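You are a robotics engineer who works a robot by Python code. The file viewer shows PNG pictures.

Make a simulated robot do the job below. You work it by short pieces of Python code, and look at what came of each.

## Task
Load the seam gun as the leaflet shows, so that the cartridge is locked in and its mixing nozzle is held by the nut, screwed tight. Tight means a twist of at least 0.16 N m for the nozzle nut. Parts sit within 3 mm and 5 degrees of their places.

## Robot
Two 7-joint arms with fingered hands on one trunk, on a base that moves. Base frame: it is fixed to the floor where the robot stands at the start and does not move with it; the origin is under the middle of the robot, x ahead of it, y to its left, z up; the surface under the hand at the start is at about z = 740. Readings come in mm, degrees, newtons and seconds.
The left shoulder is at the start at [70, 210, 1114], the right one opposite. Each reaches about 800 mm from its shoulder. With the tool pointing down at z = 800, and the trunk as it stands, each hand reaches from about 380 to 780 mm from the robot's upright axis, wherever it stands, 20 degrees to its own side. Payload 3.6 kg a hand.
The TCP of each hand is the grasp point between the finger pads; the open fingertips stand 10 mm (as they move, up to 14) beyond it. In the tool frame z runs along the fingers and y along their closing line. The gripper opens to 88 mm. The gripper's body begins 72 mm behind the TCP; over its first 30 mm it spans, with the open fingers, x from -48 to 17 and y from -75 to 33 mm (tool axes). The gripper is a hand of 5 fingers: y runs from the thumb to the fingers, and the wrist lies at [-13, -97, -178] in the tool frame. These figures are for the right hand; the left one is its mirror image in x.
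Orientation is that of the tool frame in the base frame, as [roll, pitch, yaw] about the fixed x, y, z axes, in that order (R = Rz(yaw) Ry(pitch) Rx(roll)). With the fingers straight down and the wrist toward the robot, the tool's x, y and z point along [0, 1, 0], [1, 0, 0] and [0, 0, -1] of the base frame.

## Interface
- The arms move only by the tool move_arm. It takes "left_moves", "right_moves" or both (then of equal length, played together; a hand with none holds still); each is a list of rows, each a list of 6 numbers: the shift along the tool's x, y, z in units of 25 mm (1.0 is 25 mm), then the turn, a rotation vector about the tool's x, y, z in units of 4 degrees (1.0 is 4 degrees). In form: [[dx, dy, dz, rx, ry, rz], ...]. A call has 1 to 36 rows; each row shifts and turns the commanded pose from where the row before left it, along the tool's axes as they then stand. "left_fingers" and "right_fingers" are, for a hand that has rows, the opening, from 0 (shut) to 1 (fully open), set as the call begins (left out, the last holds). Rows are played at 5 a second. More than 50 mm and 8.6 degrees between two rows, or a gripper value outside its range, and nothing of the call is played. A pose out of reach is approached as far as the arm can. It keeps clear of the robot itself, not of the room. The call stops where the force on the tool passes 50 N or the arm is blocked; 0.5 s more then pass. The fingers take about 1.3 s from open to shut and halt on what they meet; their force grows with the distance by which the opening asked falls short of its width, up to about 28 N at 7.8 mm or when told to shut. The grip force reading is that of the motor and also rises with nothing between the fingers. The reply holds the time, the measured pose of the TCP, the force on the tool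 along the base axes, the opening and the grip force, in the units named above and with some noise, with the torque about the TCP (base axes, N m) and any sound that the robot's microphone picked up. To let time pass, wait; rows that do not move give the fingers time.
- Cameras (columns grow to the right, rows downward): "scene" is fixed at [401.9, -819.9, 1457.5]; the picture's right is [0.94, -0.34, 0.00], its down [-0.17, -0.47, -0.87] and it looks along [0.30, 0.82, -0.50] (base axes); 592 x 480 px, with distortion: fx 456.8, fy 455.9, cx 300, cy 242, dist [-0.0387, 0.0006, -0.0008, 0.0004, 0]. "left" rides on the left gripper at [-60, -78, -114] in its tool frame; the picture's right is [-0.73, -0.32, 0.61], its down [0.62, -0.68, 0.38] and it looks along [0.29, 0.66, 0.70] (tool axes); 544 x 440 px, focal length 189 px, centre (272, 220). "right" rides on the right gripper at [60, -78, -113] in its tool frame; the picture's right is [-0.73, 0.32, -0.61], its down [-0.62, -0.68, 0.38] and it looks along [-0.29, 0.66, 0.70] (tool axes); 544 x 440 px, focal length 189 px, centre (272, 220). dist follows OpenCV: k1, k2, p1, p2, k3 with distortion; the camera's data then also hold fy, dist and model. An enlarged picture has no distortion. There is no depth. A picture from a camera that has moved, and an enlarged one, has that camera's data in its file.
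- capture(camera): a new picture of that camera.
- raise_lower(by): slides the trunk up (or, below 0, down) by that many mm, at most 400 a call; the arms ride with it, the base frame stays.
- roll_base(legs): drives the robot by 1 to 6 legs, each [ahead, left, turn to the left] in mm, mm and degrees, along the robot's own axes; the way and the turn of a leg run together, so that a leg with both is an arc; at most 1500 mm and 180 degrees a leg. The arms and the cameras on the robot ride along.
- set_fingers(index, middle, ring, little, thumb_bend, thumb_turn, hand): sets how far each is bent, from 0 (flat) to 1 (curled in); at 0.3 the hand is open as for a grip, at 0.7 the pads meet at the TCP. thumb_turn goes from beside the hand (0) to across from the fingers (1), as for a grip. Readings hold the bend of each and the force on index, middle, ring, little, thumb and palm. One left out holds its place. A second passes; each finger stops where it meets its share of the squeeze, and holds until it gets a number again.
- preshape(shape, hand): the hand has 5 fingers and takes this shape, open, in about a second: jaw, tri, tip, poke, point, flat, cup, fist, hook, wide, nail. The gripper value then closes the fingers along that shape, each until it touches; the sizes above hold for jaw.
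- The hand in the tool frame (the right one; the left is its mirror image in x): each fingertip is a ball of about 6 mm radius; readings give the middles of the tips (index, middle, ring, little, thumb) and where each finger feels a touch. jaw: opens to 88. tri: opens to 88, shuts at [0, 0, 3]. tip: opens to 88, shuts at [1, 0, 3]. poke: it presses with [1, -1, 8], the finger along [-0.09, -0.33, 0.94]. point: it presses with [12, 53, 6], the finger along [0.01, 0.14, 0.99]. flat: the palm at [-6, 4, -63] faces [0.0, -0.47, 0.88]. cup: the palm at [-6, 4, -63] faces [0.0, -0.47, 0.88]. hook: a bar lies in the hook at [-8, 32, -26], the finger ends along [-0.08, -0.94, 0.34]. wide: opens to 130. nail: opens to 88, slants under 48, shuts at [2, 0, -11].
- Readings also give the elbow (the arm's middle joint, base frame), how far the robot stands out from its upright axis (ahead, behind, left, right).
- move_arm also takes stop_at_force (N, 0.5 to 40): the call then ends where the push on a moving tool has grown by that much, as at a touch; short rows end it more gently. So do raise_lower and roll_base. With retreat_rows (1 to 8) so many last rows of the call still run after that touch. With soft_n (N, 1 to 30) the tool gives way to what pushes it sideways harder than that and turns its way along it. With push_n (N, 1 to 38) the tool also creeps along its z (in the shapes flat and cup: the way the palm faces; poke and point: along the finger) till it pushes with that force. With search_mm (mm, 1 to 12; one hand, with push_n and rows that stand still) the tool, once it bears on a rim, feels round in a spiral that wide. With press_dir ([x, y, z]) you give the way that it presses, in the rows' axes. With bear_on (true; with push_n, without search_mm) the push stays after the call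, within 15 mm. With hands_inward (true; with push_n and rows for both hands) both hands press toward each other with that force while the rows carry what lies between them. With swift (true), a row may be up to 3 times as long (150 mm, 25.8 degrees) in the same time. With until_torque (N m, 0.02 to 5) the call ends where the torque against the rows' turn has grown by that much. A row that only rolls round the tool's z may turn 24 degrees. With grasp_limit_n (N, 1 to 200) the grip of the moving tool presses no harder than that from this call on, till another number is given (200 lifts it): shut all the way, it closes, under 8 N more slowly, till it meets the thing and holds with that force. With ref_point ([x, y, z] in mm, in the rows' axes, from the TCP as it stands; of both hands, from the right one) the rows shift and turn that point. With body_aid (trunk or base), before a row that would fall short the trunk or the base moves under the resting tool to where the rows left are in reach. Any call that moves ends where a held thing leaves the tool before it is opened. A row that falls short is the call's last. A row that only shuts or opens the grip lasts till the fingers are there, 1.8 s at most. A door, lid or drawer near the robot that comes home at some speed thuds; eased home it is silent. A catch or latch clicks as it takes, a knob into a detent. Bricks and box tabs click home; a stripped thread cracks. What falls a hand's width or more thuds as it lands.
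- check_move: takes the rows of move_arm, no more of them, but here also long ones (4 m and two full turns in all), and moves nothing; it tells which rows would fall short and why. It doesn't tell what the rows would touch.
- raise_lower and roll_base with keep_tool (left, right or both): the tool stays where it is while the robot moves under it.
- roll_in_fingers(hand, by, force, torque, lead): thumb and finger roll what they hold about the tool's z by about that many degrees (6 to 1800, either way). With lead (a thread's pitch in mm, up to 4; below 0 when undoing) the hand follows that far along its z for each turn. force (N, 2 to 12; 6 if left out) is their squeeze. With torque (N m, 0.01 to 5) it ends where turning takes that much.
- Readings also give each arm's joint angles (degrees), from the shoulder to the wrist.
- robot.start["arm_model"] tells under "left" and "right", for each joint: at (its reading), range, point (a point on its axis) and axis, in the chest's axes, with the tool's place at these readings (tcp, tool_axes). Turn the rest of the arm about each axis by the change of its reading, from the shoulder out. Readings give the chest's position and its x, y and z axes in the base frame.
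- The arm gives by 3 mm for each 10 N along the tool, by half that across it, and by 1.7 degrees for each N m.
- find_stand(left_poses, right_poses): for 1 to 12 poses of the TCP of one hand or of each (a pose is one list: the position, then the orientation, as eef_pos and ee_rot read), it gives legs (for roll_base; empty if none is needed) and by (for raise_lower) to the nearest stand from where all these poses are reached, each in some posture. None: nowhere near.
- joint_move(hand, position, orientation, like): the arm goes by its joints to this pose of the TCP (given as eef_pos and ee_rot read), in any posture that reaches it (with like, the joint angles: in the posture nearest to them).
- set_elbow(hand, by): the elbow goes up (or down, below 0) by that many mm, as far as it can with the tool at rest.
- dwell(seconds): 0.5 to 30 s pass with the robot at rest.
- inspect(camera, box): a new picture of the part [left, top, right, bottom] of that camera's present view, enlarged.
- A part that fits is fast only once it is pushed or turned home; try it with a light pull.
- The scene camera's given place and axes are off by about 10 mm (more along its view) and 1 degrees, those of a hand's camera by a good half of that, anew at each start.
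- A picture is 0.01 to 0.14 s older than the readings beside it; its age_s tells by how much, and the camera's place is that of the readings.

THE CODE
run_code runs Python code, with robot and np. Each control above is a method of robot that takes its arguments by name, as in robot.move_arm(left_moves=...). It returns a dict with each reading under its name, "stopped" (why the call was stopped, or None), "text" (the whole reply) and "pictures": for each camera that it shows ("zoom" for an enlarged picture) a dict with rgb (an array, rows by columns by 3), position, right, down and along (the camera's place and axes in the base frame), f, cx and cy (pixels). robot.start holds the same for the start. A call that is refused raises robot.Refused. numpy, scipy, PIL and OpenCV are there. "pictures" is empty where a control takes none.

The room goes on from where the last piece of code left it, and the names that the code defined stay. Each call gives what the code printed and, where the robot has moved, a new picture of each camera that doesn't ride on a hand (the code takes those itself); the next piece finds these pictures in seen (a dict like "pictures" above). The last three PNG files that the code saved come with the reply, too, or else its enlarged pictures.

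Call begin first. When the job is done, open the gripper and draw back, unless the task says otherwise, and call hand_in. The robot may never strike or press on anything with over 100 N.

Request:
begin()

```text
The code runs in /workdir/runs/start0.
time_s: 0.0
left_eef_pos: [491.2, 321.3, 1157.1]
left_ee_rot: [-180.0, 0.0, 90.1]
left_wrist_force: [-0.2, 0.4, 0.2]
left_moment: [0.01, 0.02, -0.01]
left_width: 87.7
left_gripper_force: 0.1
left_shape: jaw
left_bend: [0.3, 0.3, 0.3, 0.3, 0.3, 0.97]
left_finger forces: [0.0, 0.0, 0.1, 0.0, 0.0, 0.0]
left_fingertips: [[-5.9, 48.6, 1.9], [9.1, 50.2, 3.1], [22.7, 50.3, 0.7], [35.9, 48.1, -15.1], [-0.4, -50.1, 0.7]]
left_joint angles: [-10.4, 125.0, 29.7, 105.1, 108.2, -63.0, 33.2]
left_elbow: [130.6, 451.7, 1294.9]
right_eef_pos: [482.3, -61.0, 1104.1]
right_ee_rot: [-179.9, 0.0, 90.0]
right_wrist_force: [0.4, 0.0, 0.7]
right_moment: [-0.02, -0.03, 0.0]
right_width: 87.4
right_gripper_force: 0.0
right_shape: jaw
right_bend: [0.3, 0.3, 0.3, 0.3, 0.3, 0.97]
right_finger forces: [0.0, 0.1, 0.0, 0.0, 0.0, 0.0]
right_fingertips: [[4.6, 49.4, 1.8], [-9.2, 49.5, 3.3], [-23.4, 50.0, -0.3], [-36.0, 47.7, -16.2], [-0.2, -49.6, 1.1]]
right_joint angles: [150.5, 23.3, -127.7, 112.5, 101.6, -57.0, 78.6]
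right_elbow: [230.6, -311.0, 1360.8]
trunk travel left (down, up): [-650.0, 290.0]
robot x, y, heading: [3.3, -3.0, -0.1]
stands out: [555.0, 267.0, 532.0, 380.0]
chest position: [2.0, 1.4, 1114.5]
chest axes: [[1.0, 0.0, -0.0022], [0.0, 1.0, -0.0009], [0.0022, 0.0009, 1.0]]
at 0 s; pictures: scene
```

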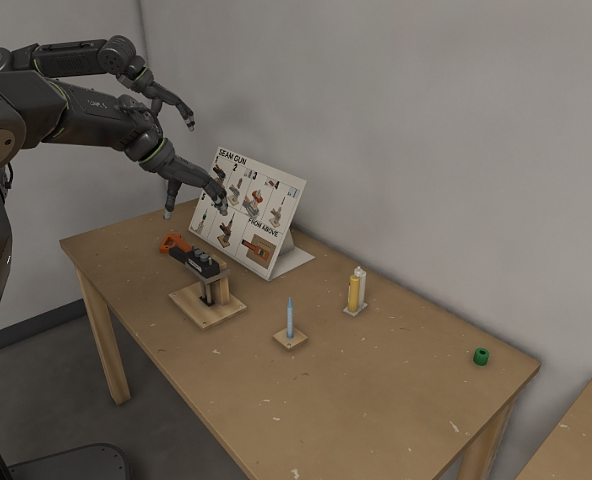

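```python
from PIL import Image
import os
def save(p,name):
    Image.fromarray(np.asarray(p['rgb']).astype(np.uint8)).save(name)
r=robot.inspect(camera='scene',box=[180,135,320,290]); save(r['pictures']['zoom'],'a.png'); print(r['text']); print({k:v for k,v in r['pictures']['zoom'].items() if k!='rgb'}, r['pictures']['zoom']['rgb'].shape)
r=robot.capture(camera='left'); save(r['pictures']['left'],'b.png')
r=robot.capture(camera='right'); save(r['pictures']['right'],'c.png')
print(robot.start.keys())
print(robot.start['arm_model'])
```

```text
3.09 times; it has an f, cx and cy of its own
{'position': array([ 401.9, -819.9, 1457.5]), 'right': array([ 0.9401, -0.3408,  0.    ]), 'down': array([-0.1693, -0.467 , -0.8679]), 'along': array([ 0.2958,  0.816 , -0.4967]), 'f': 1413.5, 'cx': 451.4, 'cy': 333.1, 'age_s': 0.025} (483, 592, 3)
dict_keys(['stopped', 'text', 'time_s', 'left_eef_pos', 'left_ee_rot', 'left_wrist_force', 'left_moment', 'left_width', 'left_gripper_force', 'left_shape', 'left_bend', 'left_finger forces', 'left_fingertips', 'left_joint angles', 'left_elbow', 'right_eef_pos', 'right_ee_rot', 'right_wrist_force', 'right_moment', 'right_width', 'right_gripper_force', 'right_shape', 'right_bend', 'right_finger forces', 'right_fingertips', 'right_joint angles', 'right_elbow', 'trunk travel left (down, up)', 'robot x, y, heading', 'stands out', 'chest position', 'chest axes', 'pictures', 'arm_model'])
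{'left': {'at': [-10.39, 124.99, 29.7, 105.09, 108.22, -63.0, 33.24], 'range': [[-66.0, 170.0], [-23.0, 147.0], [-147.0, 147.0], [2.0, 144.0], [-164.0, 164.0], [-81.0, 81.0], [-172.0, 172.0]], 'point': [[67.6, 141.3, 0.4], [67.6, 209.3, 0.5], [77.0, 284.6, 52.5], [125.9, 452.2, 180.9], [216.7, 427.6, 206.9], [388.7, 331.0, 224.5], [422.0, 331.1, 180.7]], 'axis': [[0.0, -1.0, -0.0009], [0.984, 0.0002, -0.1783], [-0.1022, -0.8188, -0.5649], [0.3606, 0.4988, -0.7881], [-0.8685, 0.4876, -0.0888], [-0.4357, -0.8365, -0.3322], [-0.6048, -0.0012, 0.7964]], 'slides': [False, False, False, False, False, False, False], 'tcp': [486.3, 318.6, 47.0], 'tool_axes': [[-0.0009, 1.0, 0.0008], [1.0, 0.0009, 0.0038], [0.0038, 0.0008, -1.0]]}, 'right': {'at': [150.48, 23.29, -127.75, 112.53, 101.65, -57.04, 78.56], 'range': [[-66.0, 170.0], [-23.0, 147.0], [-147.0, 147.0], [2.0, 144.0], [-164.0, 164.0], [-81.0, 81.0], [-172.0, 172.0]], 'point': [[67.6, -143.4, 0.2], [67.6, -211.3, 0.1], [109.1, -247.8, 73.7], [225.9, -311.7, 244.7], [288.7, -237.6, 235.0], [380.1, -74.6, 169.3], [413.3, -74.6, 125.4]], 'axis': [[0.0, -1.0, -0.0009], [0.8713, 0.0005, -0.4908], [0.4508, -0.3961, 0.7999], [-0.5702, 0.5618, 0.5995], [0.4616, 0.8227, -0.3319], [0.7807, -0.1991, 0.5923], [0.6046, 0.0008, -0.7966]], 'slides': [False, False, False, False, False, False, False], 'tcp': [477.6, -61.9, -8.2], 'tool_axes': [[0.0002, 1.0, 0.0011], [1.0, -0.0002, 0.0034], [0.0034, 0.0011, -1.0]]}}
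at 0 s; pictures: a.png, b.png, c.png
```

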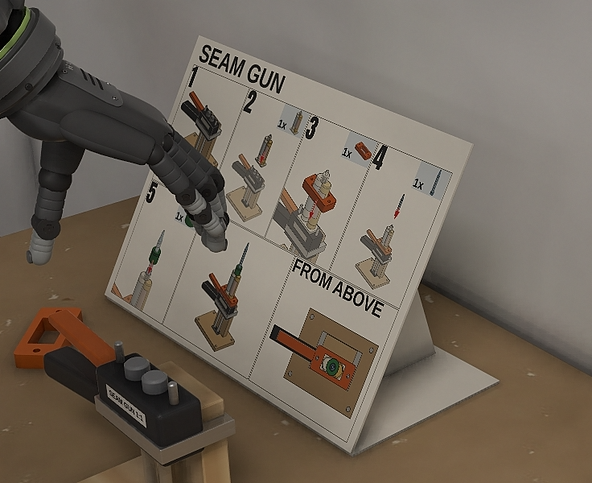

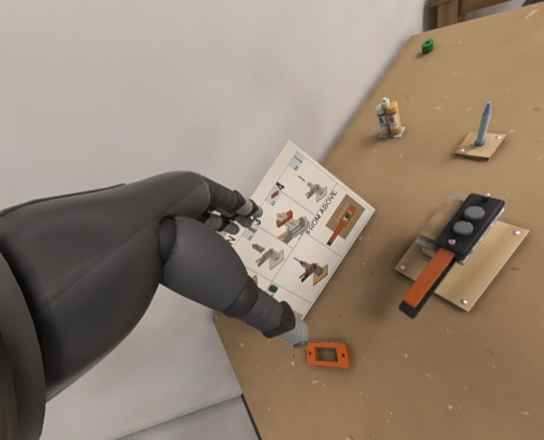

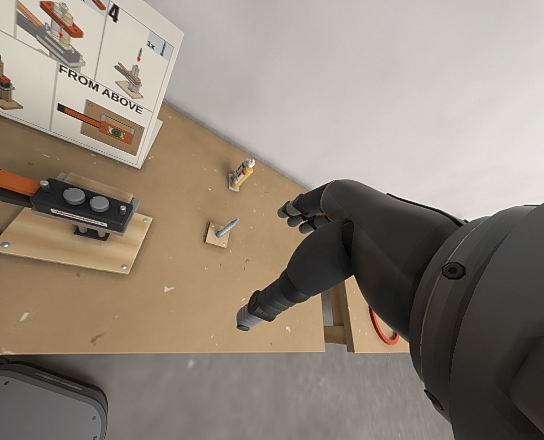

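```python
def zoom(cam,box,name=None):
    r=robot.inspect(camera=cam,box=box); p=r['pictures']['zoom']
    if name: save(p,name)
    return p
def mont(ps,name,cols=2):
    ims=[np.asarray(p['rgb']).astype(np.uint8) if isinstance(p,dict) else p for p in ps]
    h=max(i.shape[0] for i in ims); w=max(i.shape[1] for i in ims)
    rows=(len(ims)+cols-1)//cols
    M=np.zeros((h*rows,w*cols,3),np.uint8)
    for k,i in enumerate(ims):
        M[(k//cols)*h:(k//cols)*h+i.shape[0],(k%cols)*w:(k%cols)*w+i.shape[1]]=i
    Image.fromarray(M).save(name)
mont([zoom('scene',[200,145,270,215]),zoom('scene',[240,165,310,235]),zoom('scene',[185,195,255,265]),zoom('scene',[225,210,295,280])],'a.png')
mont([zoom('scene',[150,220,260,335]),zoom('scene',[260,280,330,355]),zoom('scene',[325,255,390,320]),zoom('scene',[455,330,510,380])],'b.png')
mont([zoom('right',[0,0,95,80]),zoom('right',[85,0,190,100]),zoom('right',[45,60,170,170]),zoom('right',[0,150,160,280])],'c.png')
```

```text
at 0 s; pictures: a.png, b.png, c.png
```

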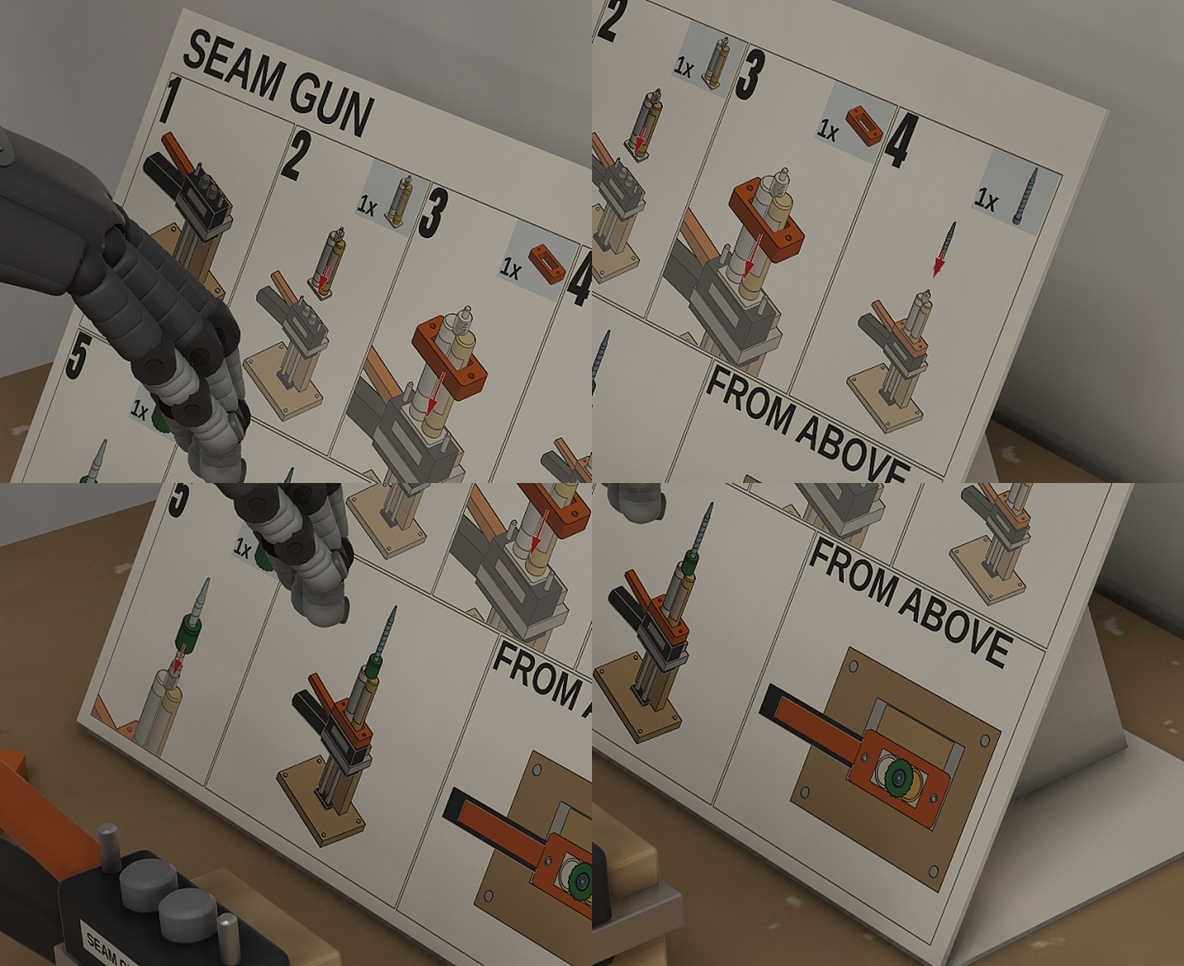

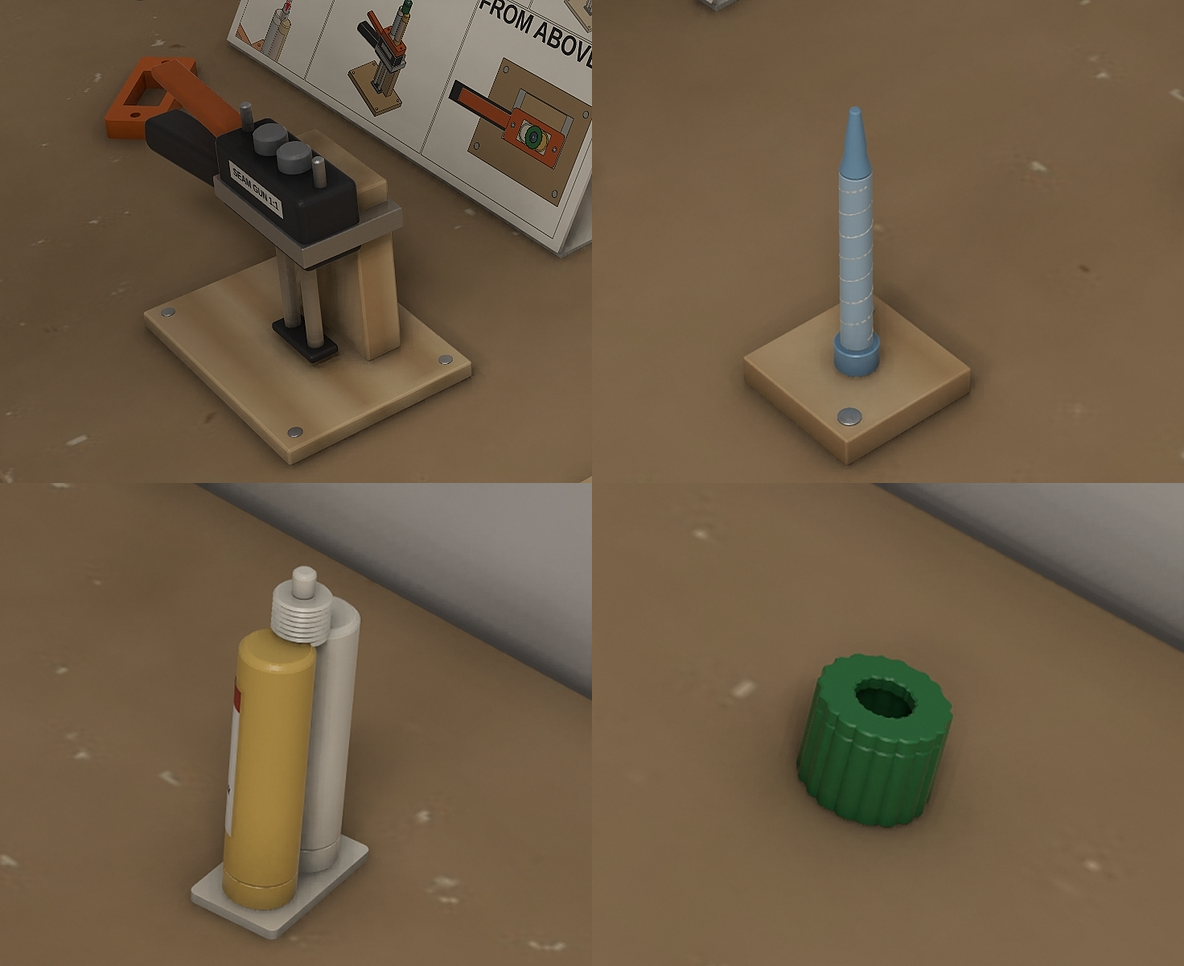

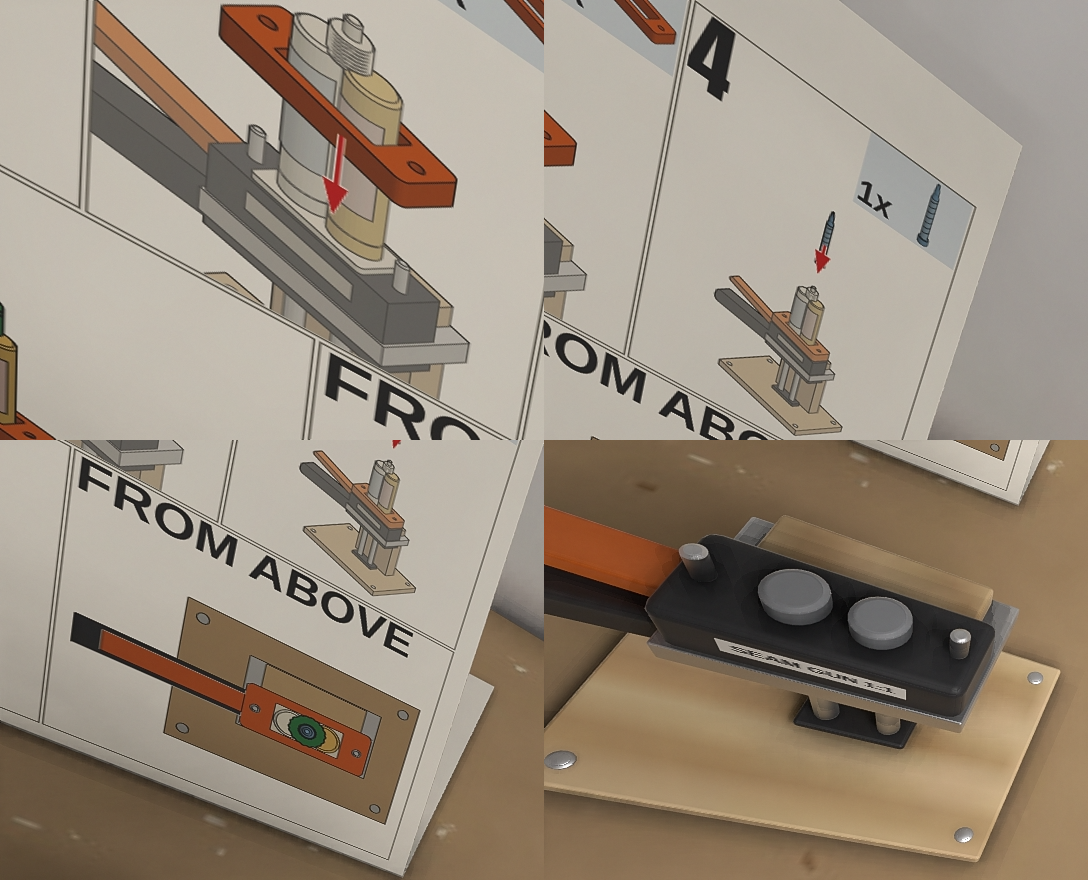

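```python
import cv2, time
from scipy.spatial.transform import Rotation as Rot
np.set_printoptions(precision=1,suppress=True,linewidth=160)
def ray(p,u,v):
    if 'dist' in p and p['dist'] is not None:
        K=np.array([[p['f'],0,p['cx']],[0,p.get('fy',p['f']),p['cy']],[0,0,1.]])
        x,y=cv2.undistortPoints(np.array([[[u,v]]],float),K,np.array(p['dist'],float))[0,0]
    else:
        x=(u-p['cx'])/p['f']; y=(v-p['cy'])/p['f']
    d=np.array(p['along'])+x*np.array(p['right'])+y*np.array(p['down'])
    return np.array(p['position'],float), d/np.linalg.norm(d)
def onz(p,u,v,z):
    o,d=ray(p,u,v); return o+d*(z-o[2])/d[2]
def tri(obs):
    A=np.zeros((3,3)); b=np.zeros(3); rs=[]
    for p,u,v in obs:
        o,d=ray(p,u,v); M=np.eye(3)-np.outer(d,d); A+=M; b+=M@o; rs.append((o,M))
    X=np.linalg.solve(A,b)
    return X,[round(float(np.linalg.norm(M@(X-o))),1) for o,M in rs]
def proj(p,X):
    d=np.array(X,float)-np.array(p['position'])
    z=d@np.array(p['along']); x=d@np.array(p['right'])/z; y=d@np.array(p['down'])/z
    if 'dist' in p and p['dist'] is not None:
        k1,k2,p1,p2,k3=p['dist']; r2=x*x+y*y; c=1+k1*r2+k2*r2**2+k3*r2**3
        x,y=x*c+2*p1*x*y+p2*(r2+2*x*x), y*c+p1*(r2+2*y*y)+2*p2*x*y
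    return np.array([p['cx']+p['f']*x,p['cy']+p.get('fy',p['f'])*y])
S=robot.capture(camera='scene')['pictures']['scene']; L=robot.capture(camera='left')['pictures']['left']; Rr=robot.capture(camera='right')['pictures']['right']
for p in (S,L,Rr): print({k:v for k,v in p.items() if k!='rgb'})
print('nut',tri([(S,482,351),(L,428,42)]), onz(S,481,361,740))
print('cart top',tri([(S,358.5,266.5),(L,385,97),(Rr,253,160)]))
print('nozzle tip',tri([(S,290.5,297),(L,490,102),(Rr,238,220)]))
print('pin R',tri([(S,215.3,258),(Rr,122.5,208),(L,485,197)]))
print('pin L',tri([(S,197.6,245),(Rr,45,184),(L,451,241)]))
print('plate',onz(L,328,354,750),onz(S,176,243,750))
print('table corners',onz(S,60,240,740),onz(S,540,364,740))
```

```text
{'position': array([ 401.9, -819.9, 1457.5]), 'right': array([ 0.9, -0.3,  0. ]), 'down': array([-0.2, -0.5, -0.9]), 'along': array([ 0.3,  0.8, -0.5]), 'f': 456.8, 'cx': 300.0, 'cy': 242.0, 'fy': 455.9, 'dist': array([-0.,  0., -0.,  0.,  0.]), 'model': 'radial', 'age_s': 0.025}
{'position': array([ 414.6,  261.1, 1271.3]), 'right': array([-0.3, -0.7, -0.6]), 'down': array([-0.7,  0.6, -0.4]), 'along': array([ 0.7,  0.3, -0.7]), 'f': 189.4, 'cx': 272.0, 'cy': 220.0, 'age_s': 0.032}
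{'position': array([ 404.9,    0.9, 1217. ]), 'right': array([ 0.3, -0.7,  0.6]), 'down': array([-0.7, -0.6, -0.4]), 'along': array([ 0.7, -0.3, -0.7]), 'f': 189.4, 'cx': 272.0, 'cy': 220.0, 'age_s': 0.033}
nut (array([1021.4, -267.8,  773.4]), [5.0, 5.0]) [1022.  -269.3  740. ]
cart top (array([851.1,  -7.7, 874.5]), [10.0, 6.2, 4.6])
nozzle tip (array([659.2, -65.9, 868.9]), [6.4, 3.3, 4.5])
pin R (array([523.7,  91.1, 899.8]), [0.9, 4.1, 4.1])
pin L (array([495.5, 166.9, 899. ]), [1.3, 3.7, 2.8])
plate [450.4 495.9 750. ] [457.8 468.  750. ]
table corners [106.2 634.  740. ] [1137.1 -322.6  740. ]
at 0 s; pictures: none, as the robot has not moved
```

```python
for uv in [(60,240),(120,319),(190,400),(255,480),(540,364),(480,430),(435,480),(330,247),(197,200),(592,380),(517,480)]:
    print(uv,onz(S,*uv,740))
for uv in [(0,354),(160,353),(324,352),(322,260),(348,352),(400,352)]:
    print('R',uv,onz(Rr,*uv,740))
for uv in [(213,315),(262,440),(416,34),(544,3)]:
    print('L',uv,onz(L,*uv,740))
for uv in [(120,404),(130,462),(120,447),(10,467)]:
    print('floor',uv,onz(S,*uv,0),onz(S,*uv,250))
print('leaflet',[onz(S,*uv,740) for uv in [(188,230),(268,280),(314,257)]])
mont([zoom('left',[285,315,375,390]),zoom('left',[380,170,540,325]),zoom('left',[350,80,430,150]),zoom('left',[235,140,385,320])],'a.png')
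mont([zoom('right',[200,140,280,210]),zoom('right',[190,200,260,260]),zoom('scene',[0,300,260,480]),zoom('right',[280,240,480,400])],'b.png')
```

```text
(60, 240) [106.2 634.  740. ]
(120, 319) [283.4 150.6 740. ]
(190, 400) [ 409.5 -160.2  740. ]
(255, 480) [ 486.3 -367.   740. ]
(540, 364) [1137.1 -322.6  740. ]
(480, 430) [ 902.9 -415.4  740. ]
(435, 480) [ 767.8 -470.3  740. ]
(330, 247) [906.  297.7 740. ]
(197, 200) [572.3 792.4 740. ]
(592, 380) [1205.  -398.5  740. ]
(517, 480) [ 896.3 -519.5  740. ]
R (0, 354) [330.1  80.9 740. ]
R (160, 353) [ 400.8 -107.3  740. ]
R (324, 352) [ 568.5 -553.7  740. ]
R (322, 260) [ 869.5 -474.2  740. ]
R (348, 352) [ 613.4 -674.3  740. ]
R (400, 352) [  753.6 -1051.2   740. ]
L (213, 315) [729.9 891.1 740. ]
L (262, 440) [357.9 765.2 740. ]
L (416, 34) [1149.8 -333.   740. ]
L (544, 3) [ 873.4 -429.1  740. ]
floor (120, 404) [149.4 592.3   0. ] [192.7 350.  250. ]
floor (130, 462) [176.1 311.   -0. ] [214.8 117.  250. ]
floor (120, 447) [144.3 386.    0. ] [188.5 179.1 250. ]
floor (10, 467) [-226.4  425.7    0. ] [-118.6  212.   250. ]
leaflet [array([506.6, 561.2, 740. ]), array([673.9, 189.9, 740. ]), array([837.7, 259.5, 740. ])]
at 0 s; pictures: a.png, b.png
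```

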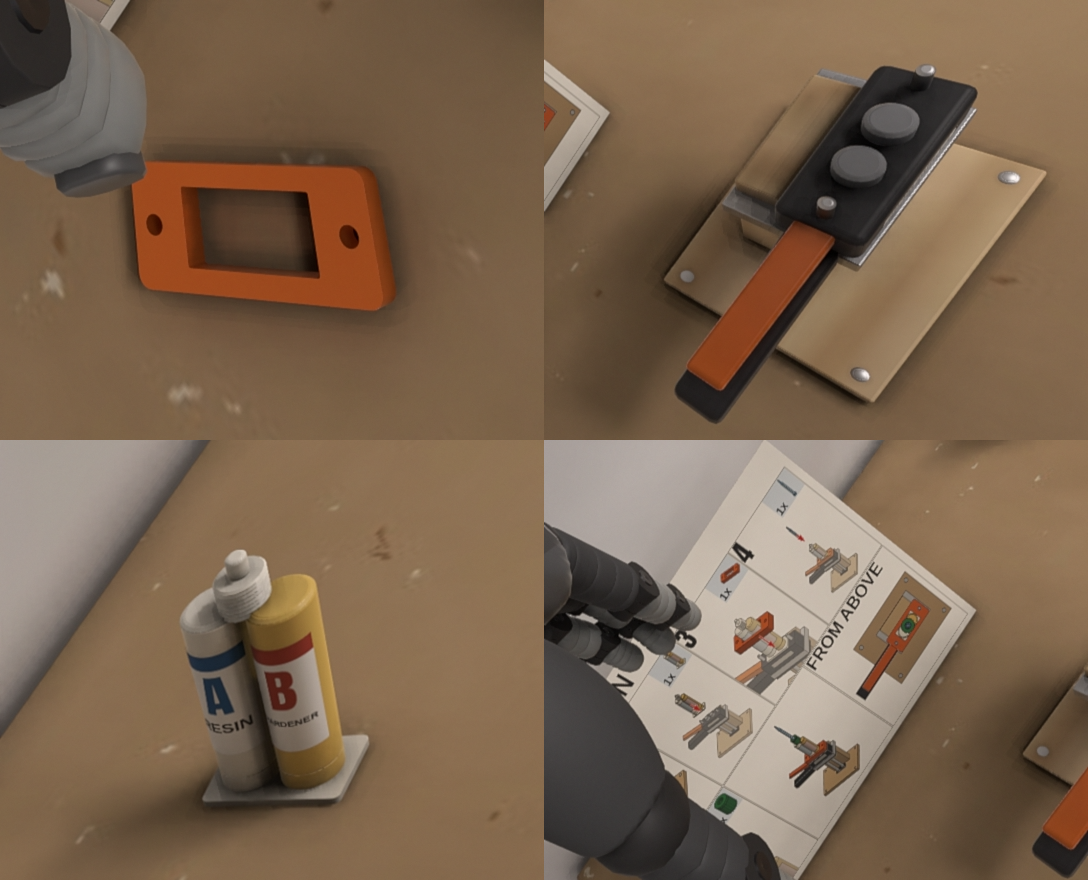

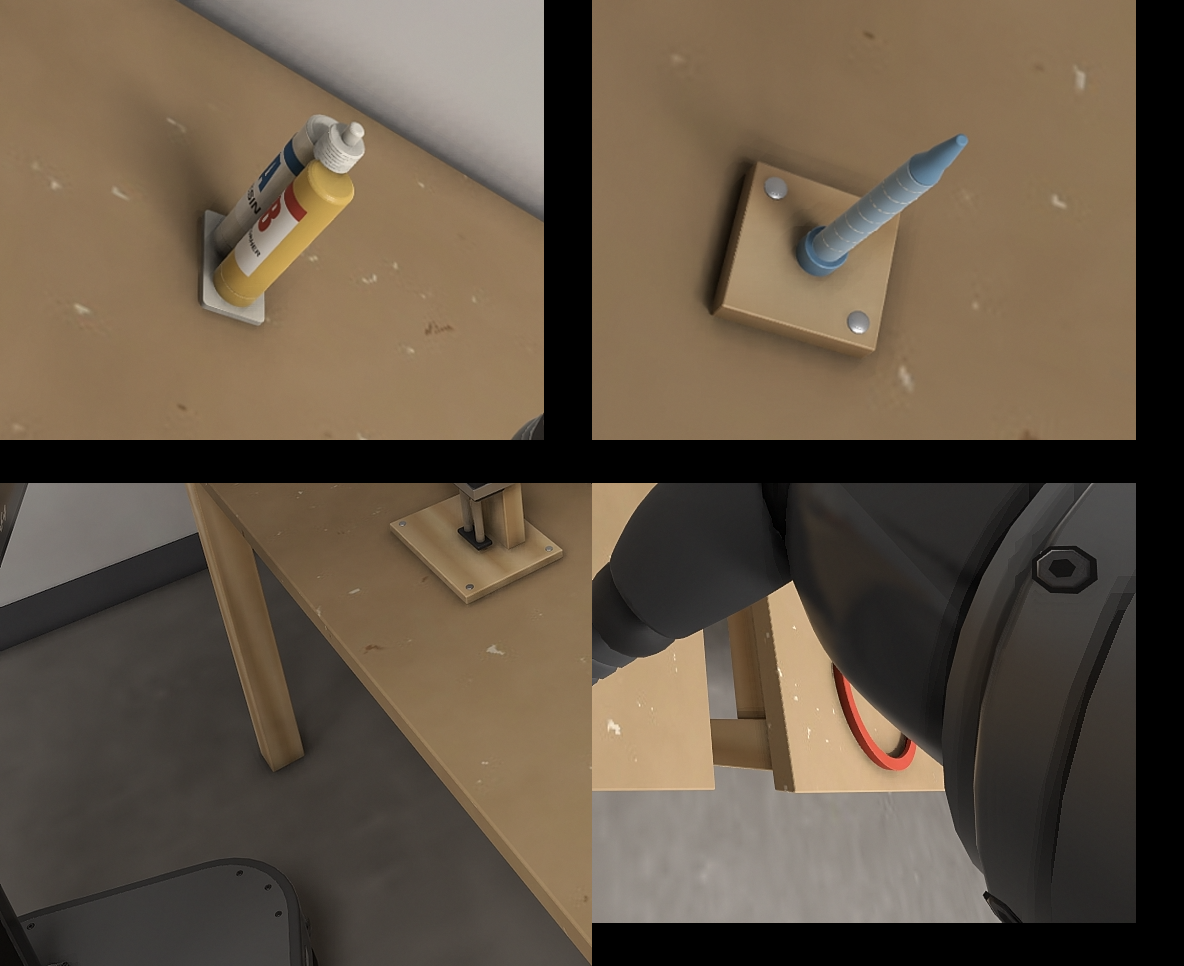

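```python
TH=np.radians(20.7); U=np.array([np.cos(TH),np.sin(TH),0]); V=np.array([-np.sin(TH),np.cos(TH),0]); Z=np.array([0,0,1.])
def uv(X): X=np.array(X,float); return np.array([X@U,X@V,X[2]])
def xy(u,v,z): return u*U+v*V+z*Z
print('wall left',uv(onz(S,0,349,0)),uv(onz(S,85,314,0)))
print('leaflet',[uv(onz(S,*q,740)) for q in [(188,230),(268,280),(314,257)]])
print('leaflet top right',uv(tri([(S,306.5,180.5),(Rr,185,31),(L,291,140)])[0]))
print('plate',[uv(onz(L,*q,754)) for q in [(306,342),(345,343),(349,367),(308,364)]])
print('handle end',uv(tri([(S,166,237),(L,408,305)])[0]))
for q in [(10,260),(10,230),(0,300),(3,200)]:
    o,d=ray(S,*q); print('trunk',q,o+d*(0-o[1])/d[1], o+d*(-100-o[1])/d[1])
print('base corner',onz(Rr,106,410,250),onz(Rr,60,368,250),onz(S,128,460,250),onz(S,112,445,250))
rs=[robot.dwell(seconds=0.5) for i in range(6)]
for k in ['right_eef_pos','right_ee_rot','right_wrist_force','right_moment','robot x, y, heading']:
    a=np.array([r[k] for r in rs]); print(k,np.round(a.mean(0),3).tolist(),np.round(a.std(0),3).tolist())
print(rs[-1]['text'])
print(rs[-1]['right_eef_pos'].tolist() if hasattr(rs[-1]['right_eef_pos'],'tolist') else rs[-1]['right_eef_pos'])
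```

```text
wall left [  41.8 1168.5    0. ] [ 435.8 1174.4    0. ]
leaflet [array([672.3, 345.9, 740. ]), array([697.6, -60.6, 740. ]), array([875.4, -53.4, 740. ])]
leaflet top right [ 841.3  -65.7 1007.7]
plate [array([651.1, 328.2, 754. ]), array([581.2, 254.2, 754. ]), array([549.2, 285. , 754. ]), array([617.6, 359.6, 754. ])]
handle end [507.5 102.5 879.7]
trunk (10, 260) [ 145.4    0.  1028.8] [ 176.7 -100.  1081.1]
trunk (10, 230) [ 162.    0. 1087.] [ 191.3 -100.  1132.2]
trunk (0, 300) [105.5   0.  949.3] [ 141.7 -100.  1011.3]
trunk (3, 200) [ 167.2    0.  1143.5] [ 195.8 -100.  1181.8]
base corner [ 220.  -168.2  250. ] [268.6  19.8 250. ] [209.6 125.7 250. ] [165.6 194.3 250. ]
right_eef_pos [482.2, -60.6, 1104.5] [0.0, 0.0, 0.0]
right_ee_rot [-179.9, 0.1, 90.0] [0.0, 0.0, 0.0]
right_wrist_force [0.017, 0.2, -0.083] [0.302, 0.306, 0.647]
right_moment [-0.003, -0.008, -0.005] [0.014, 0.02, 0.019]
robot x, y, heading [3.3, -3.0, -0.1] [0.0, 0.0, 0.0]
time_s: 3.1
left_eef_pos: [490.7, 320.2, 1158.0]
left_ee_rot: [-179.9, 0.0, 90.1]
left_wrist_force: [0.6, 0.2, -0.2]
left_mean force: [0.33, 0.31, -0.16]
left_moment: [0.01, -0.02, 0.01]
left_width: 87.7
left_gripper_force: 0.1
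left_shape: jaw
left_bend: [0.3, 0.3, 0.3, 0.3, 0.3, 0.97]
left_finger forces: [0.0, 0.0, 0.0, 0.0, 0.0, 0.0]
left_fingertips: [[-5.9, 48.6, 1.9], [9.1, 50.2, 3.1], [22.7, 50.3, 0.7], [35.9, 48.1, -15.1], [-0.4, -50.1, 0.7]]
left_joint angles: [-10.4, 124.9, 29.7, 105.0, 108.3, -63.1, 33.1]
left_elbow: [131.3, 456.3, 1291.2]
right_eef_pos: [482.2, -60.6, 1104.5]
right_ee_rot: [-179.9, 0.1, 90.0]
right_wrist_force: [0.2, 0.5, -0.8]
right_mean force: [0.23, -0.21, -0.13]
right_moment: [0.0, 0.0, 0.01]
right_width: 87.4
right_gripper_force: 0.0
right_shape: jaw
right_bend: [0.3, 0.3, 0.3, 0.3, 0.3, 0.97]
right_finger forces: [0.0, 0.1, 0.0, 0.0, 0.1, 0.0]
right_fingertips: [[4.6, 49.4, 1.8], [-9.2, 49.5, 3.3], [-23.4, 50.0, -0.3], [-36.0, 47.7, -16.2], [-0.2, -49.6, 1.1]]
right_joint angles: [150.5, 23.2, -127.7, 112.4, 101.8, -57.2, 78.4]
right_elbow: [230.6, -311.0, 1360.8]
trunk travel left (down, up): [-650.0, 290.0]
robot x, y, heading: [3.3, -3.0, -0.1]
stands out: [555.0, 267.0, 533.0, 380.0]
chest position: [2.0, 1.4, 1114.5]
chest axes: [[1.0, 0.0, -0.0022], [0.0, 1.0, -0.0009], [0.0022, 0.0009, 1.0]]
[482.2, -60.6, 1104.5]
at 3 s; pictures: scene
```

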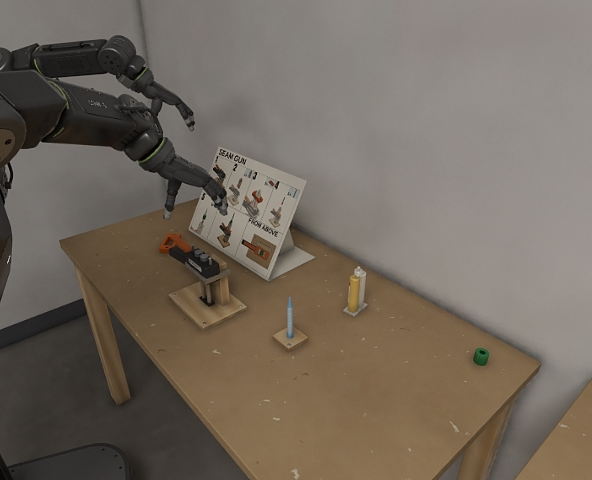

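```python
ST={'r':rs[-1]}
def upd(r):
    if 'right_eef_pos' in r: ST['r']=r
    return r
def pose(h,r=None):
    r=r or ST['r']
    return np.array(r[h+'_eef_pos'],float), Rot.from_euler('xyz',r[h+'_ee_rot'],degrees=True).as_matrix()
TB=np.stack([U,V,Z],1)   # table -> base
R0=np.stack([V,U,-Z],1)
def rz(a): return Rot.from_euler('z',a,degrees=True).as_matrix()
def ry(a): return Rot.from_euler('y',a,degrees=True).as_matrix()
def rx(a): return Rot.from_euler('x',a,degrees=True).as_matrix()
def RT(yaw=0,ty=0,tx=0): return rz(yaw)@R0@ry(ty)@rx(tx)
def rows_for(p0,Ra,wps,mm=20,deg=6):
    rows=[]; p=p0.copy(); R=Ra.copy()
    for (p1,R1) in wps:
        rv=Rot.from_matrix(R.T@R1).as_rotvec()
        n=int(max(1,np.ceil(np.linalg.norm(p1-p)/mm),np.ceil(np.degrees(np.linalg.norm(rv))/deg)))
        dp=(p1-p)/n; dR=Rot.from_rotvec(rv/n).as_matrix()
        for i in range(n):
            rows.append([float(x) for x in list(R.T@dp/25)+list(np.degrees(rv/n)/4)]); R=R@dR
        p=np.array(p1,float)
    return rows
def brief(h,r=None):
    r=r or ST['r']; p,R=pose(h,r)
    e=Rot.from_matrix(TB.T@R@R0.T@TB).as_euler('xyz',degrees=True)
    print(h,'uvz',uv(p),'rot(u,v,z)',e,'F',TB.T@np.array(r[h+'_wrist_force']),'M',np.round(TB.T@np.array(r[h+'_moment']),2).tolist(),'w',r[h+'_width'],'ff',r[h+'_finger forces'],'stop',r.get('stopped'))
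def extra(r):
    ls=[l for l in r['text'].split('\n') if not (l.startswith(('left_','right_','trunk tr','robot x','stands out','chest','time_s')))]
    if ls: print('  >>',' | '.join(ls))
def mv(h,rows,fing=None,quiet=False,**kw):
    a={h+'_moves':rows}
    if fing is not None: a[h+'_fingers']=float(fing)
    r=upd(robot.move_arm(**a,**kw))
    if not quiet: brief(h); extra(r)
    return r
def goto(h,p,R=None,mm=20,deg=6,fing=None,quiet=False,**kw):
    p0,Ra=pose(h); R=Ra if R is None else R
    rows=rows_for(p0,Ra,[(np.array(p,float),R)],mm,deg)
    while rows:
        r=mv(h,rows[:36],fing,quiet or len(rows)>36,**kw); rows=rows[36:]
        if r['stopped']:
            if quiet: print('STOP',r['stopped'])
            break
    return r
def chk(h,wps):
    p0,Ra=pose(h); rows=rows_for(p0,Ra,wps,200,40)
    r=robot.check_move(**{h+'_moves':rows}); return r['text']
def base():
    x,y,a=ST['r']['robot x, y, heading']; return uv([x,y,0])[:2], a-20.7
def drive(u,v,hd=0,**kw):
    x,y,a=ST['r']['robot x, y, heading']; d=rz(-a)@(xy(u,v,0)-np.array([x,y,0]))
    r=upd(robot.roll_base(legs=[[float(d[0]),float(d[1]),0.0]] if abs(hd+20.7-a)<0.7 else [[float(d[0]),float(d[1]),0.0],[0.,0.,float(hd+20.7-a)]],**kw))
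    print('base',base(),r['stopped']); extra(r); return r
r=upd(robot.roll_base(legs=[[0,0,20.8]])); print(base()); extra(r)
brief('left'); brief('right')
r=drive(70,-40)
brief('left'); brief('right'); print(r['stands out'])
```

```text
(array([ 1. , -1.4]), 0.1999999999999993)
left uvz [ 489.7  322.7 1157.8] rot(u,v,z) [-0.2  0.1  0.4] F [-0.2 -0.   0. ] M [0.01, -0.01, 0.01] w 87.7 ff [0.1, 0.0, 0.0, 0.0, 0.0, 0.0] stop None
right uvz [ 483.4  -57.8 1103.2] rot(u,v,z) [-0.1  0.1  0.1] F [ 0.5 -0.1 -0.4] M [-0.03, 0.04, -0.01] w 87.4 ff [0.1, 0.0, 0.0, 0.0, 0.0, 0.0] stop None
base (array([ 68.4, -33.4]), 0.10000000000000142) None
left uvz [ 558.   285.6 1157.8] rot(u,v,z) [-0.2  0.   0.4] F [0.5 0.4 0.7] M [-0.06, 0.01, 0.0] w 87.5 ff [0.0, 0.0, 0.0, 0.0, 0.0, 0.1] stop None
right uvz [ 551.2  -95.8 1104.6] rot(u,v,z) [0.  0.1 0.3] F [-0.2 -0.  -0.3] M [0.01, 0.02, 0.03] w 87.4 ff [0.0, 0.1, 0.0, 0.0, 0.0, 0.1] stop None
[555.0, 267.0, 533.0, 380.0]
at 7 s; pictures: scene
```

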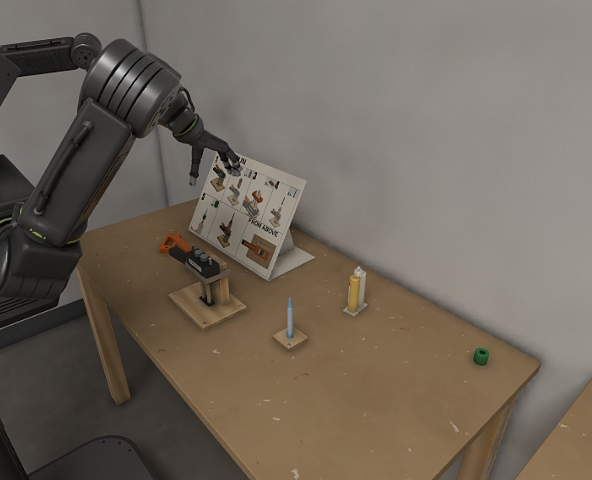

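```python
VIEWS=[]
def hires(cam,n=2):
    p=robot.capture(camera=cam)['pictures'][cam]
    H,W=p['rgb'].shape[:2]
    out=np.zeros((H*n,W*n,3),np.uint8); f=p['f']*n; cx=p['cx']*n; cy=p['cy']*n
    for i in range(n):
        for j in range(n):
            z=zoom(cam,[int(j*W/n),int(i*H/n),int((j+1)*W/n),int((i+1)*H/n)])
            s=f/z['f']; M=np.array([[s,0,cx-s*z['cx']+0.5*s-0.5],[0,s,cy-s*z['cy']+0.5*s-0.5]])
            w=cv2.warpAffine(np.asarray(z['rgb']).astype(np.uint8),M,(W*n,H*n),flags=cv2.INTER_LINEAR,borderMode=cv2.BORDER_REPLICATE)
            out[i*H:(i+1)*H,j*W:(j+1)*W]=w[i*H:(i+1)*H,j*W:(j+1)*W]
    q={k:v for k,v in z.items() if k!='rgb'}; q.update(rgb=out,f=f,cx=cx,cy=cy,cam=cam)
    return q
def view(h):
    upd(robot.dwell(seconds=0.5))
    q=hires(h); q['tcp']=pose(h); q['base']=base(); VIEWS.append(q); return q
z=zoom('right',[0,0,272,220]); print({k:v for k,v in z.items() if k!='rgb'}, z['rgb'].shape)
z=zoom('right',[272,220,544,440]); print({k:v for k,v in z.items() if k!='rgb'}, z['rgb'].shape)
q=view('right'); save(q,'a.png')
q=view('left'); save(q,'b.png')
for P,R in [(xy(500,-200,1040),RT()),(xy(480,-180,1020),RT(25)),(xy(560,-260,1020),RT(-30)),(xy(520,-200,1020),RT(0,25)),(xy(520,-60,1000),RT(0,25)),(xy(793,-309,900),RT(0)),(xy(793,-309,900),RT(-60)),(xy(793,-309,900),RT(30))]:
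    print(chk('right',[(P,R)]))
```

```text
{'position': array([ 455.4,  133.4, 1216.8]), 'right': array([ 0.6, -0.6,  0.6]), 'down': array([-0.4, -0.8, -0.4]), 'along': array([ 0.7, -0. , -0.7]), 'f': 378.8, 'cx': 544.0, 'cy': 440.0, 'age_s': 0.028} (440, 544, 3)
{'position': array([ 455.4,  133.4, 1216.8]), 'right': array([ 0.6, -0.6,  0.6]), 'down': array([-0.4, -0.8, -0.4]), 'along': array([ 0.7, -0. , -0.7]), 'f': 378.8, 'cx': 0.0, 'cy': 0.0, 'age_s': 0.028} (440, 544, 3)
every row is in reach
right fingertips at the last pose, as now bent (base frame): [[582.0, 10.0, 1039.0], [588.0, -3.0, 1038.0], [593.0, -16.0, 1041.0], [595.0, -29.0, 1057.0], [491.0, -30.0, 1040.0]]
every row is in reach
right fingertips at the last pose, as now bent (base frame): [[543.0, 38.0, 1019.0], [553.0, 29.0, 1018.0], [563.0, 19.0, 1021.0], [571.0, 9.0, 1037.0], [477.0, -36.0, 1020.0]]
every row is in reach
right fingertips at the last pose, as now bent (base frame): [[664.0, -50.0, 1019.0], [663.0, -64.0, 1018.0], [661.0, -78.0, 1021.0], [657.0, -90.0, 1037.0], [566.0, -39.0, 1020.0]]
every row is in reach
right fingertips at the last pose, as now bent (base frame): [[600.0, 17.0, 1021.0], [606.0, 6.0, 1014.0], [611.0, -7.0, 1011.0], [615.0, -25.0, 1020.0], [510.0, -22.0, 1020.0]]
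every row is in reach
right fingertips at the last pose, as now bent (base frame): [[551.0, 148.0, 1001.0], [556.0, 137.0, 994.0], [561.0, 124.0, 991.0], [566.0, 106.0, 1000.0], [460.0, 109.0, 1000.0]]
every row is in reach
right fingertips at the last pose, as now bent (base frame): [[895.0, 11.0, 899.0], [900.0, -1.0, 898.0], [905.0, -14.0, 901.0], [908.0, -27.0, 917.0], [804.0, -28.0, 900.0]]
every row is in reach
right fingertips at the last pose, as now bent (base frame): [[892.0, -38.0, 899.0], [884.0, -49.0, 898.0], [875.0, -60.0, 901.0], [865.0, -69.0, 917.0], [812.0, 21.0, 900.0]]
every row is in reach
right fingertips at the last pose, as now bent (base frame): [[878.0, 31.0, 899.0], [889.0, 22.0, 898.0], [900.0, 14.0, 901.0], [909.0, 4.0, 917.0], [819.0, -49.0, 900.0]]
at 8 s; pictures: scene, a.png, b.png
```

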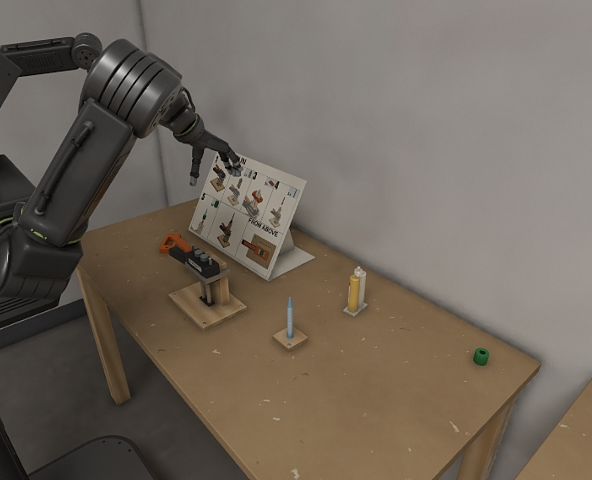

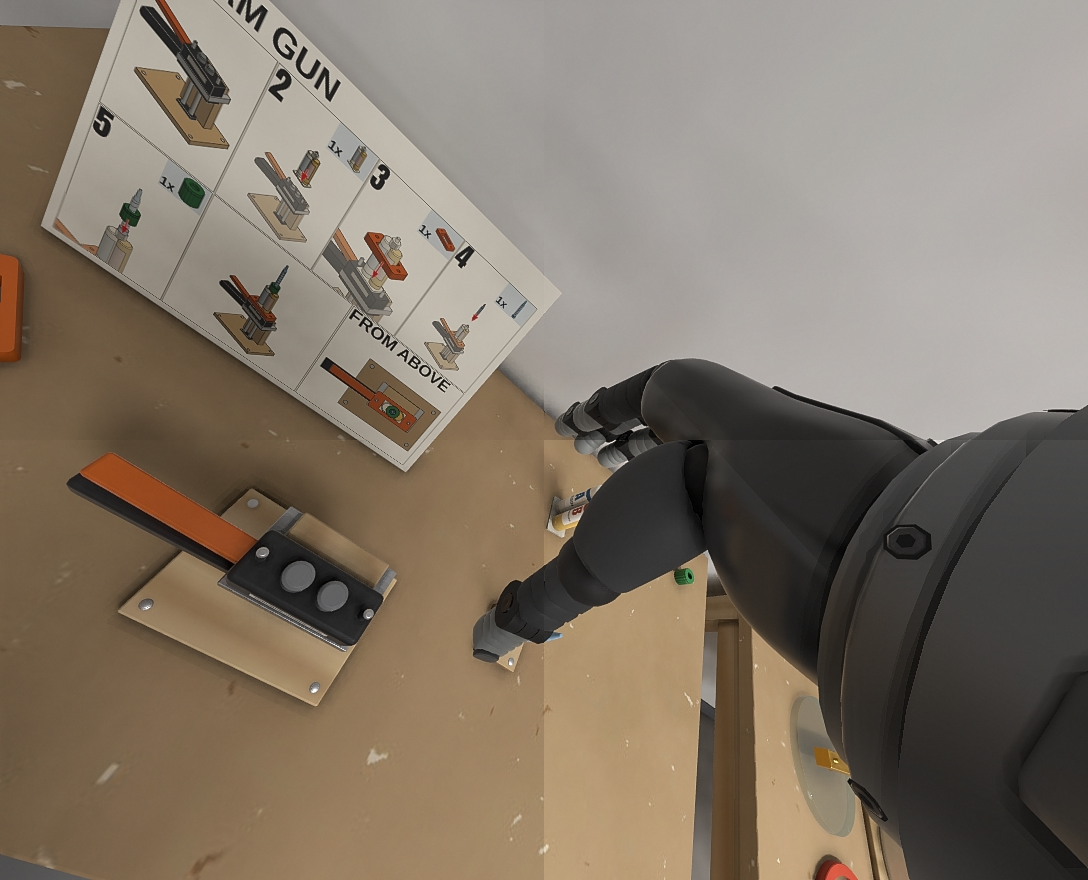

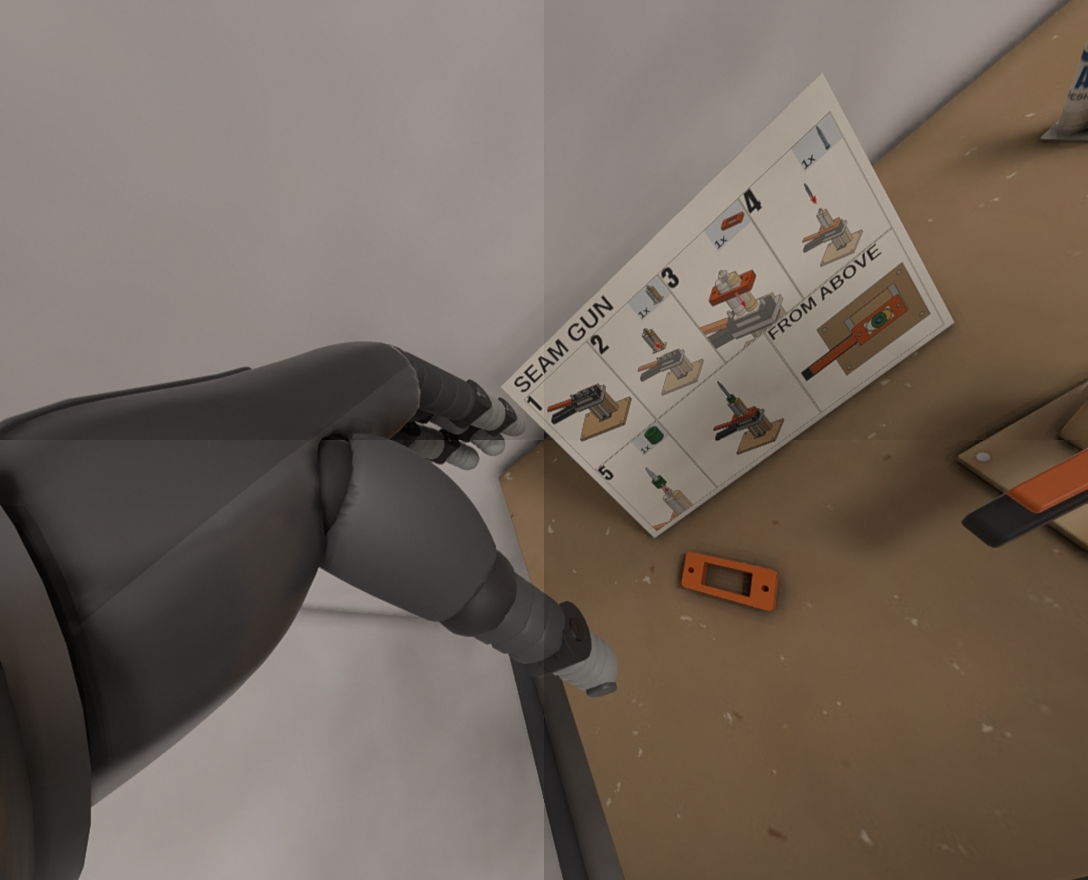

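```python
for P,R in [(xy(500,-200,1040),RT()),(xy(480,-180,1000),RT(25)),(xy(560,-200,1000),RT(-25)),(xy(520,-200,1020),RT(0,25)),(xy(520,-90,980),RT(0,25)),(xy(500,-120,980),RT(0,-15,15)),(xy(540,-380,960),RT(0,0,0)),(xy(720,-400,940),RT(0,0,0)),(xy(740,-350,930),RT(-35,0,0))]:
    t=chk('right',[(P,R)])
    if not t.startswith('every'): print(t); continue
    r=goto('right',P,R,mm=30,deg=7)
    q=view('right'); print('  err',uv(pose('right')[0]-P),np.degrees(Rot.from_matrix(R.T@pose('right')[1]).as_rotvec()),ST['r']['right_joint angles'],ST['r']['chest position'])
mont([cv2.resize(v['rgb'],(544,440),interpolation=cv2.INTER_AREA) for v in VIEWS[2:]],'a.png',3)
```

```text
right uvz [ 498.5 -202.4 1038.3] rot(u,v,z) [0.  0.1 0.3] F [ 0.4 -0.6 -0.1] M [0.02, 0.03, 0.0] w 87.4 ff [0.1, 0.0, 0.0, 0.0, 0.0, 0.0] stop None
  >> right joints allow a turn about the tool's z of: [90.0, -130.0]
  err [-1.7 -2.7 -1.5] [ 0.1 -0.  -0.3] [144.4, 52.1, -126.4, 135.5, 81.2, -66.8, 81.8] [80.2, -11.6, 1113.9]
right uvz [ 480.8 -179.3 1001.1] rot(u,v,z) [-0.2 -0.2 24.8] F [-0.1 -0.2  0.2] M [0.03, -0.0, -0.02] w 87.4 ff [0.0, 0.0, 0.0, 0.1, 0.1, 0.0] stop None
  >> right joints allow a turn about the tool's z of: [130.0, -130.0]
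  err [0.9 0.5 1.3] [-0.3 -0.1  0.4] [134.5, 58.4, -123.4, 139.2, 76.0, -55.6, 61.3] [80.1, -10.4, 1116.4]
right uvz [ 560.4 -200.3 1000.3] rot(u,v,z) [ -0.2   0.1 -25.1] F [0.3 0.1 0.5] M [0.03, -0.0, -0.01] w 87.4 ff [0.0, 0.0, 0.0, 0.1, 0.0, 0.1] stop None
  >> right joints allow a turn about the tool's z of: [60.0, -150.0]
  err [ 0.2 -0.1  0.6] [ 0.  -0.2  0. ] [133.5, 37.5, -127.2, 122.2, 77.4, -74.6, 106.5] [80.8, -9.9, 1114.2]
right uvz [ 519.  -199.7 1021.1] rot(u,v,z) [25.   0.1 -0.2] F [-0.1 -0.1  0.6] M [-0.0, -0.01, 0.0] w 87.8 ff [0.0, 0.0, 0.0, 0.0, 0.0, 0.0] stop None
  >> right joints allow a turn about the tool's z of: [110.0, -130.0]
  err [-1.1  0.4  1.1] [0.  0.  0.2] [131.5, 68.6, -121.9, 133.6, 77.2, -50.1, 80.5] [80.0, -11.5, 1113.0]
right uvz [521.9 -88.4 978.6] rot(u,v,z) [25.   0.1  0.2] F [-0.1 -0.2  0.5] M [0.01, -0.01, 0.01] w 87.8 ff [0.1, 0.0, 0.0, 0.0, 0.1, 0.0] stop None
  >> right joints allow a turn about the tool's z of: [140.0, -50.0]
  err [ 2.   1.6 -1.5] [ 0.2 -0.  -0.2] [119.5, 45.7, -117.4, 133.1, 57.7, -51.2, 111.1] [80.1, -11.0, 1112.9]
right uvz [ 498.1 -119.7  979.9] rot(u,v,z) [-15.6  14.4  -4.1] F [-0.1 -0.2  0.3] M [-0.01, 0.04, -0.02] w 87.8 ff [0.0, 0.1, 0.1, 0.0, 0.0, 0.0] stop None
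  >> right joints allow a turn about the tool's z of: [60.0, -120.0]
  err [-1.9  0.5 -0.2] [-0.1 -0.1  0.1] [133.3, 20.1, -124.4, 118.6, 95.9, -71.6, 85.5] [81.3, -9.1, 1114.6]
right uvz [ 540.  -379.3  960.3] rot(u,v,z) [-0.2  0.  -0.1] F [ 0.5 -0.5 -0.6] M [0.01, 0.03, -0.03] w 87.8 ff [0.0, 0.1, 0.0, 0.0, 0.0, 0.0] stop None
  >> right joints allow a turn about the tool's z of: [50.0, -100.0]
  err [-0.1  0.8  0.3] [ 0.  -0.2  0.1] [126.2, 84.1, -123.4, 123.7, 69.0, -62.3, 45.1] [79.9, -11.7, 1116.8]
right uvz [ 720.3 -401.   941.1] rot(u,v,z) [ 0.5  0.1 -0.1] F [ 0.4 -0.3 -1.2] M [-0.02, -0.02, 0.02] w 87.8 ff [0.0, 0.1, 0.0, 0.0, 0.1, 0.0] stop None
  >> right joints allow a turn about the tool's z of: [90.0, -60.0]
  err [ 0.6 -0.8  1.2] [-0.1  0.2  0.1] [107.1, 53.7, -116.8, 75.5, 87.8, -45.5, 26.1] [81.6, -11.6, 1116.1]
right uvz [ 739.7 -349.1  929.9] rot(u,v,z) [  0.1   0.1 -34.8] F [-0.6  0.7 -0.4] M [-0.0, -0.01, 0.02] w 87.8 ff [0.0, 0.0, 0.1, 0.1, 0.0, 0.0] stop None
  >> right joints allow a turn about the tool's z of: [50.0, -90.0]
  err [-0.3  1.  -0.2] [ 0.   0.1 -0.3] [107.8, 38.5, -122.4, 74.1, 72.0, -61.6, 78.7] [82.1, -10.3, 1113.6]
at 31 s; pictures: scene, a.png
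```

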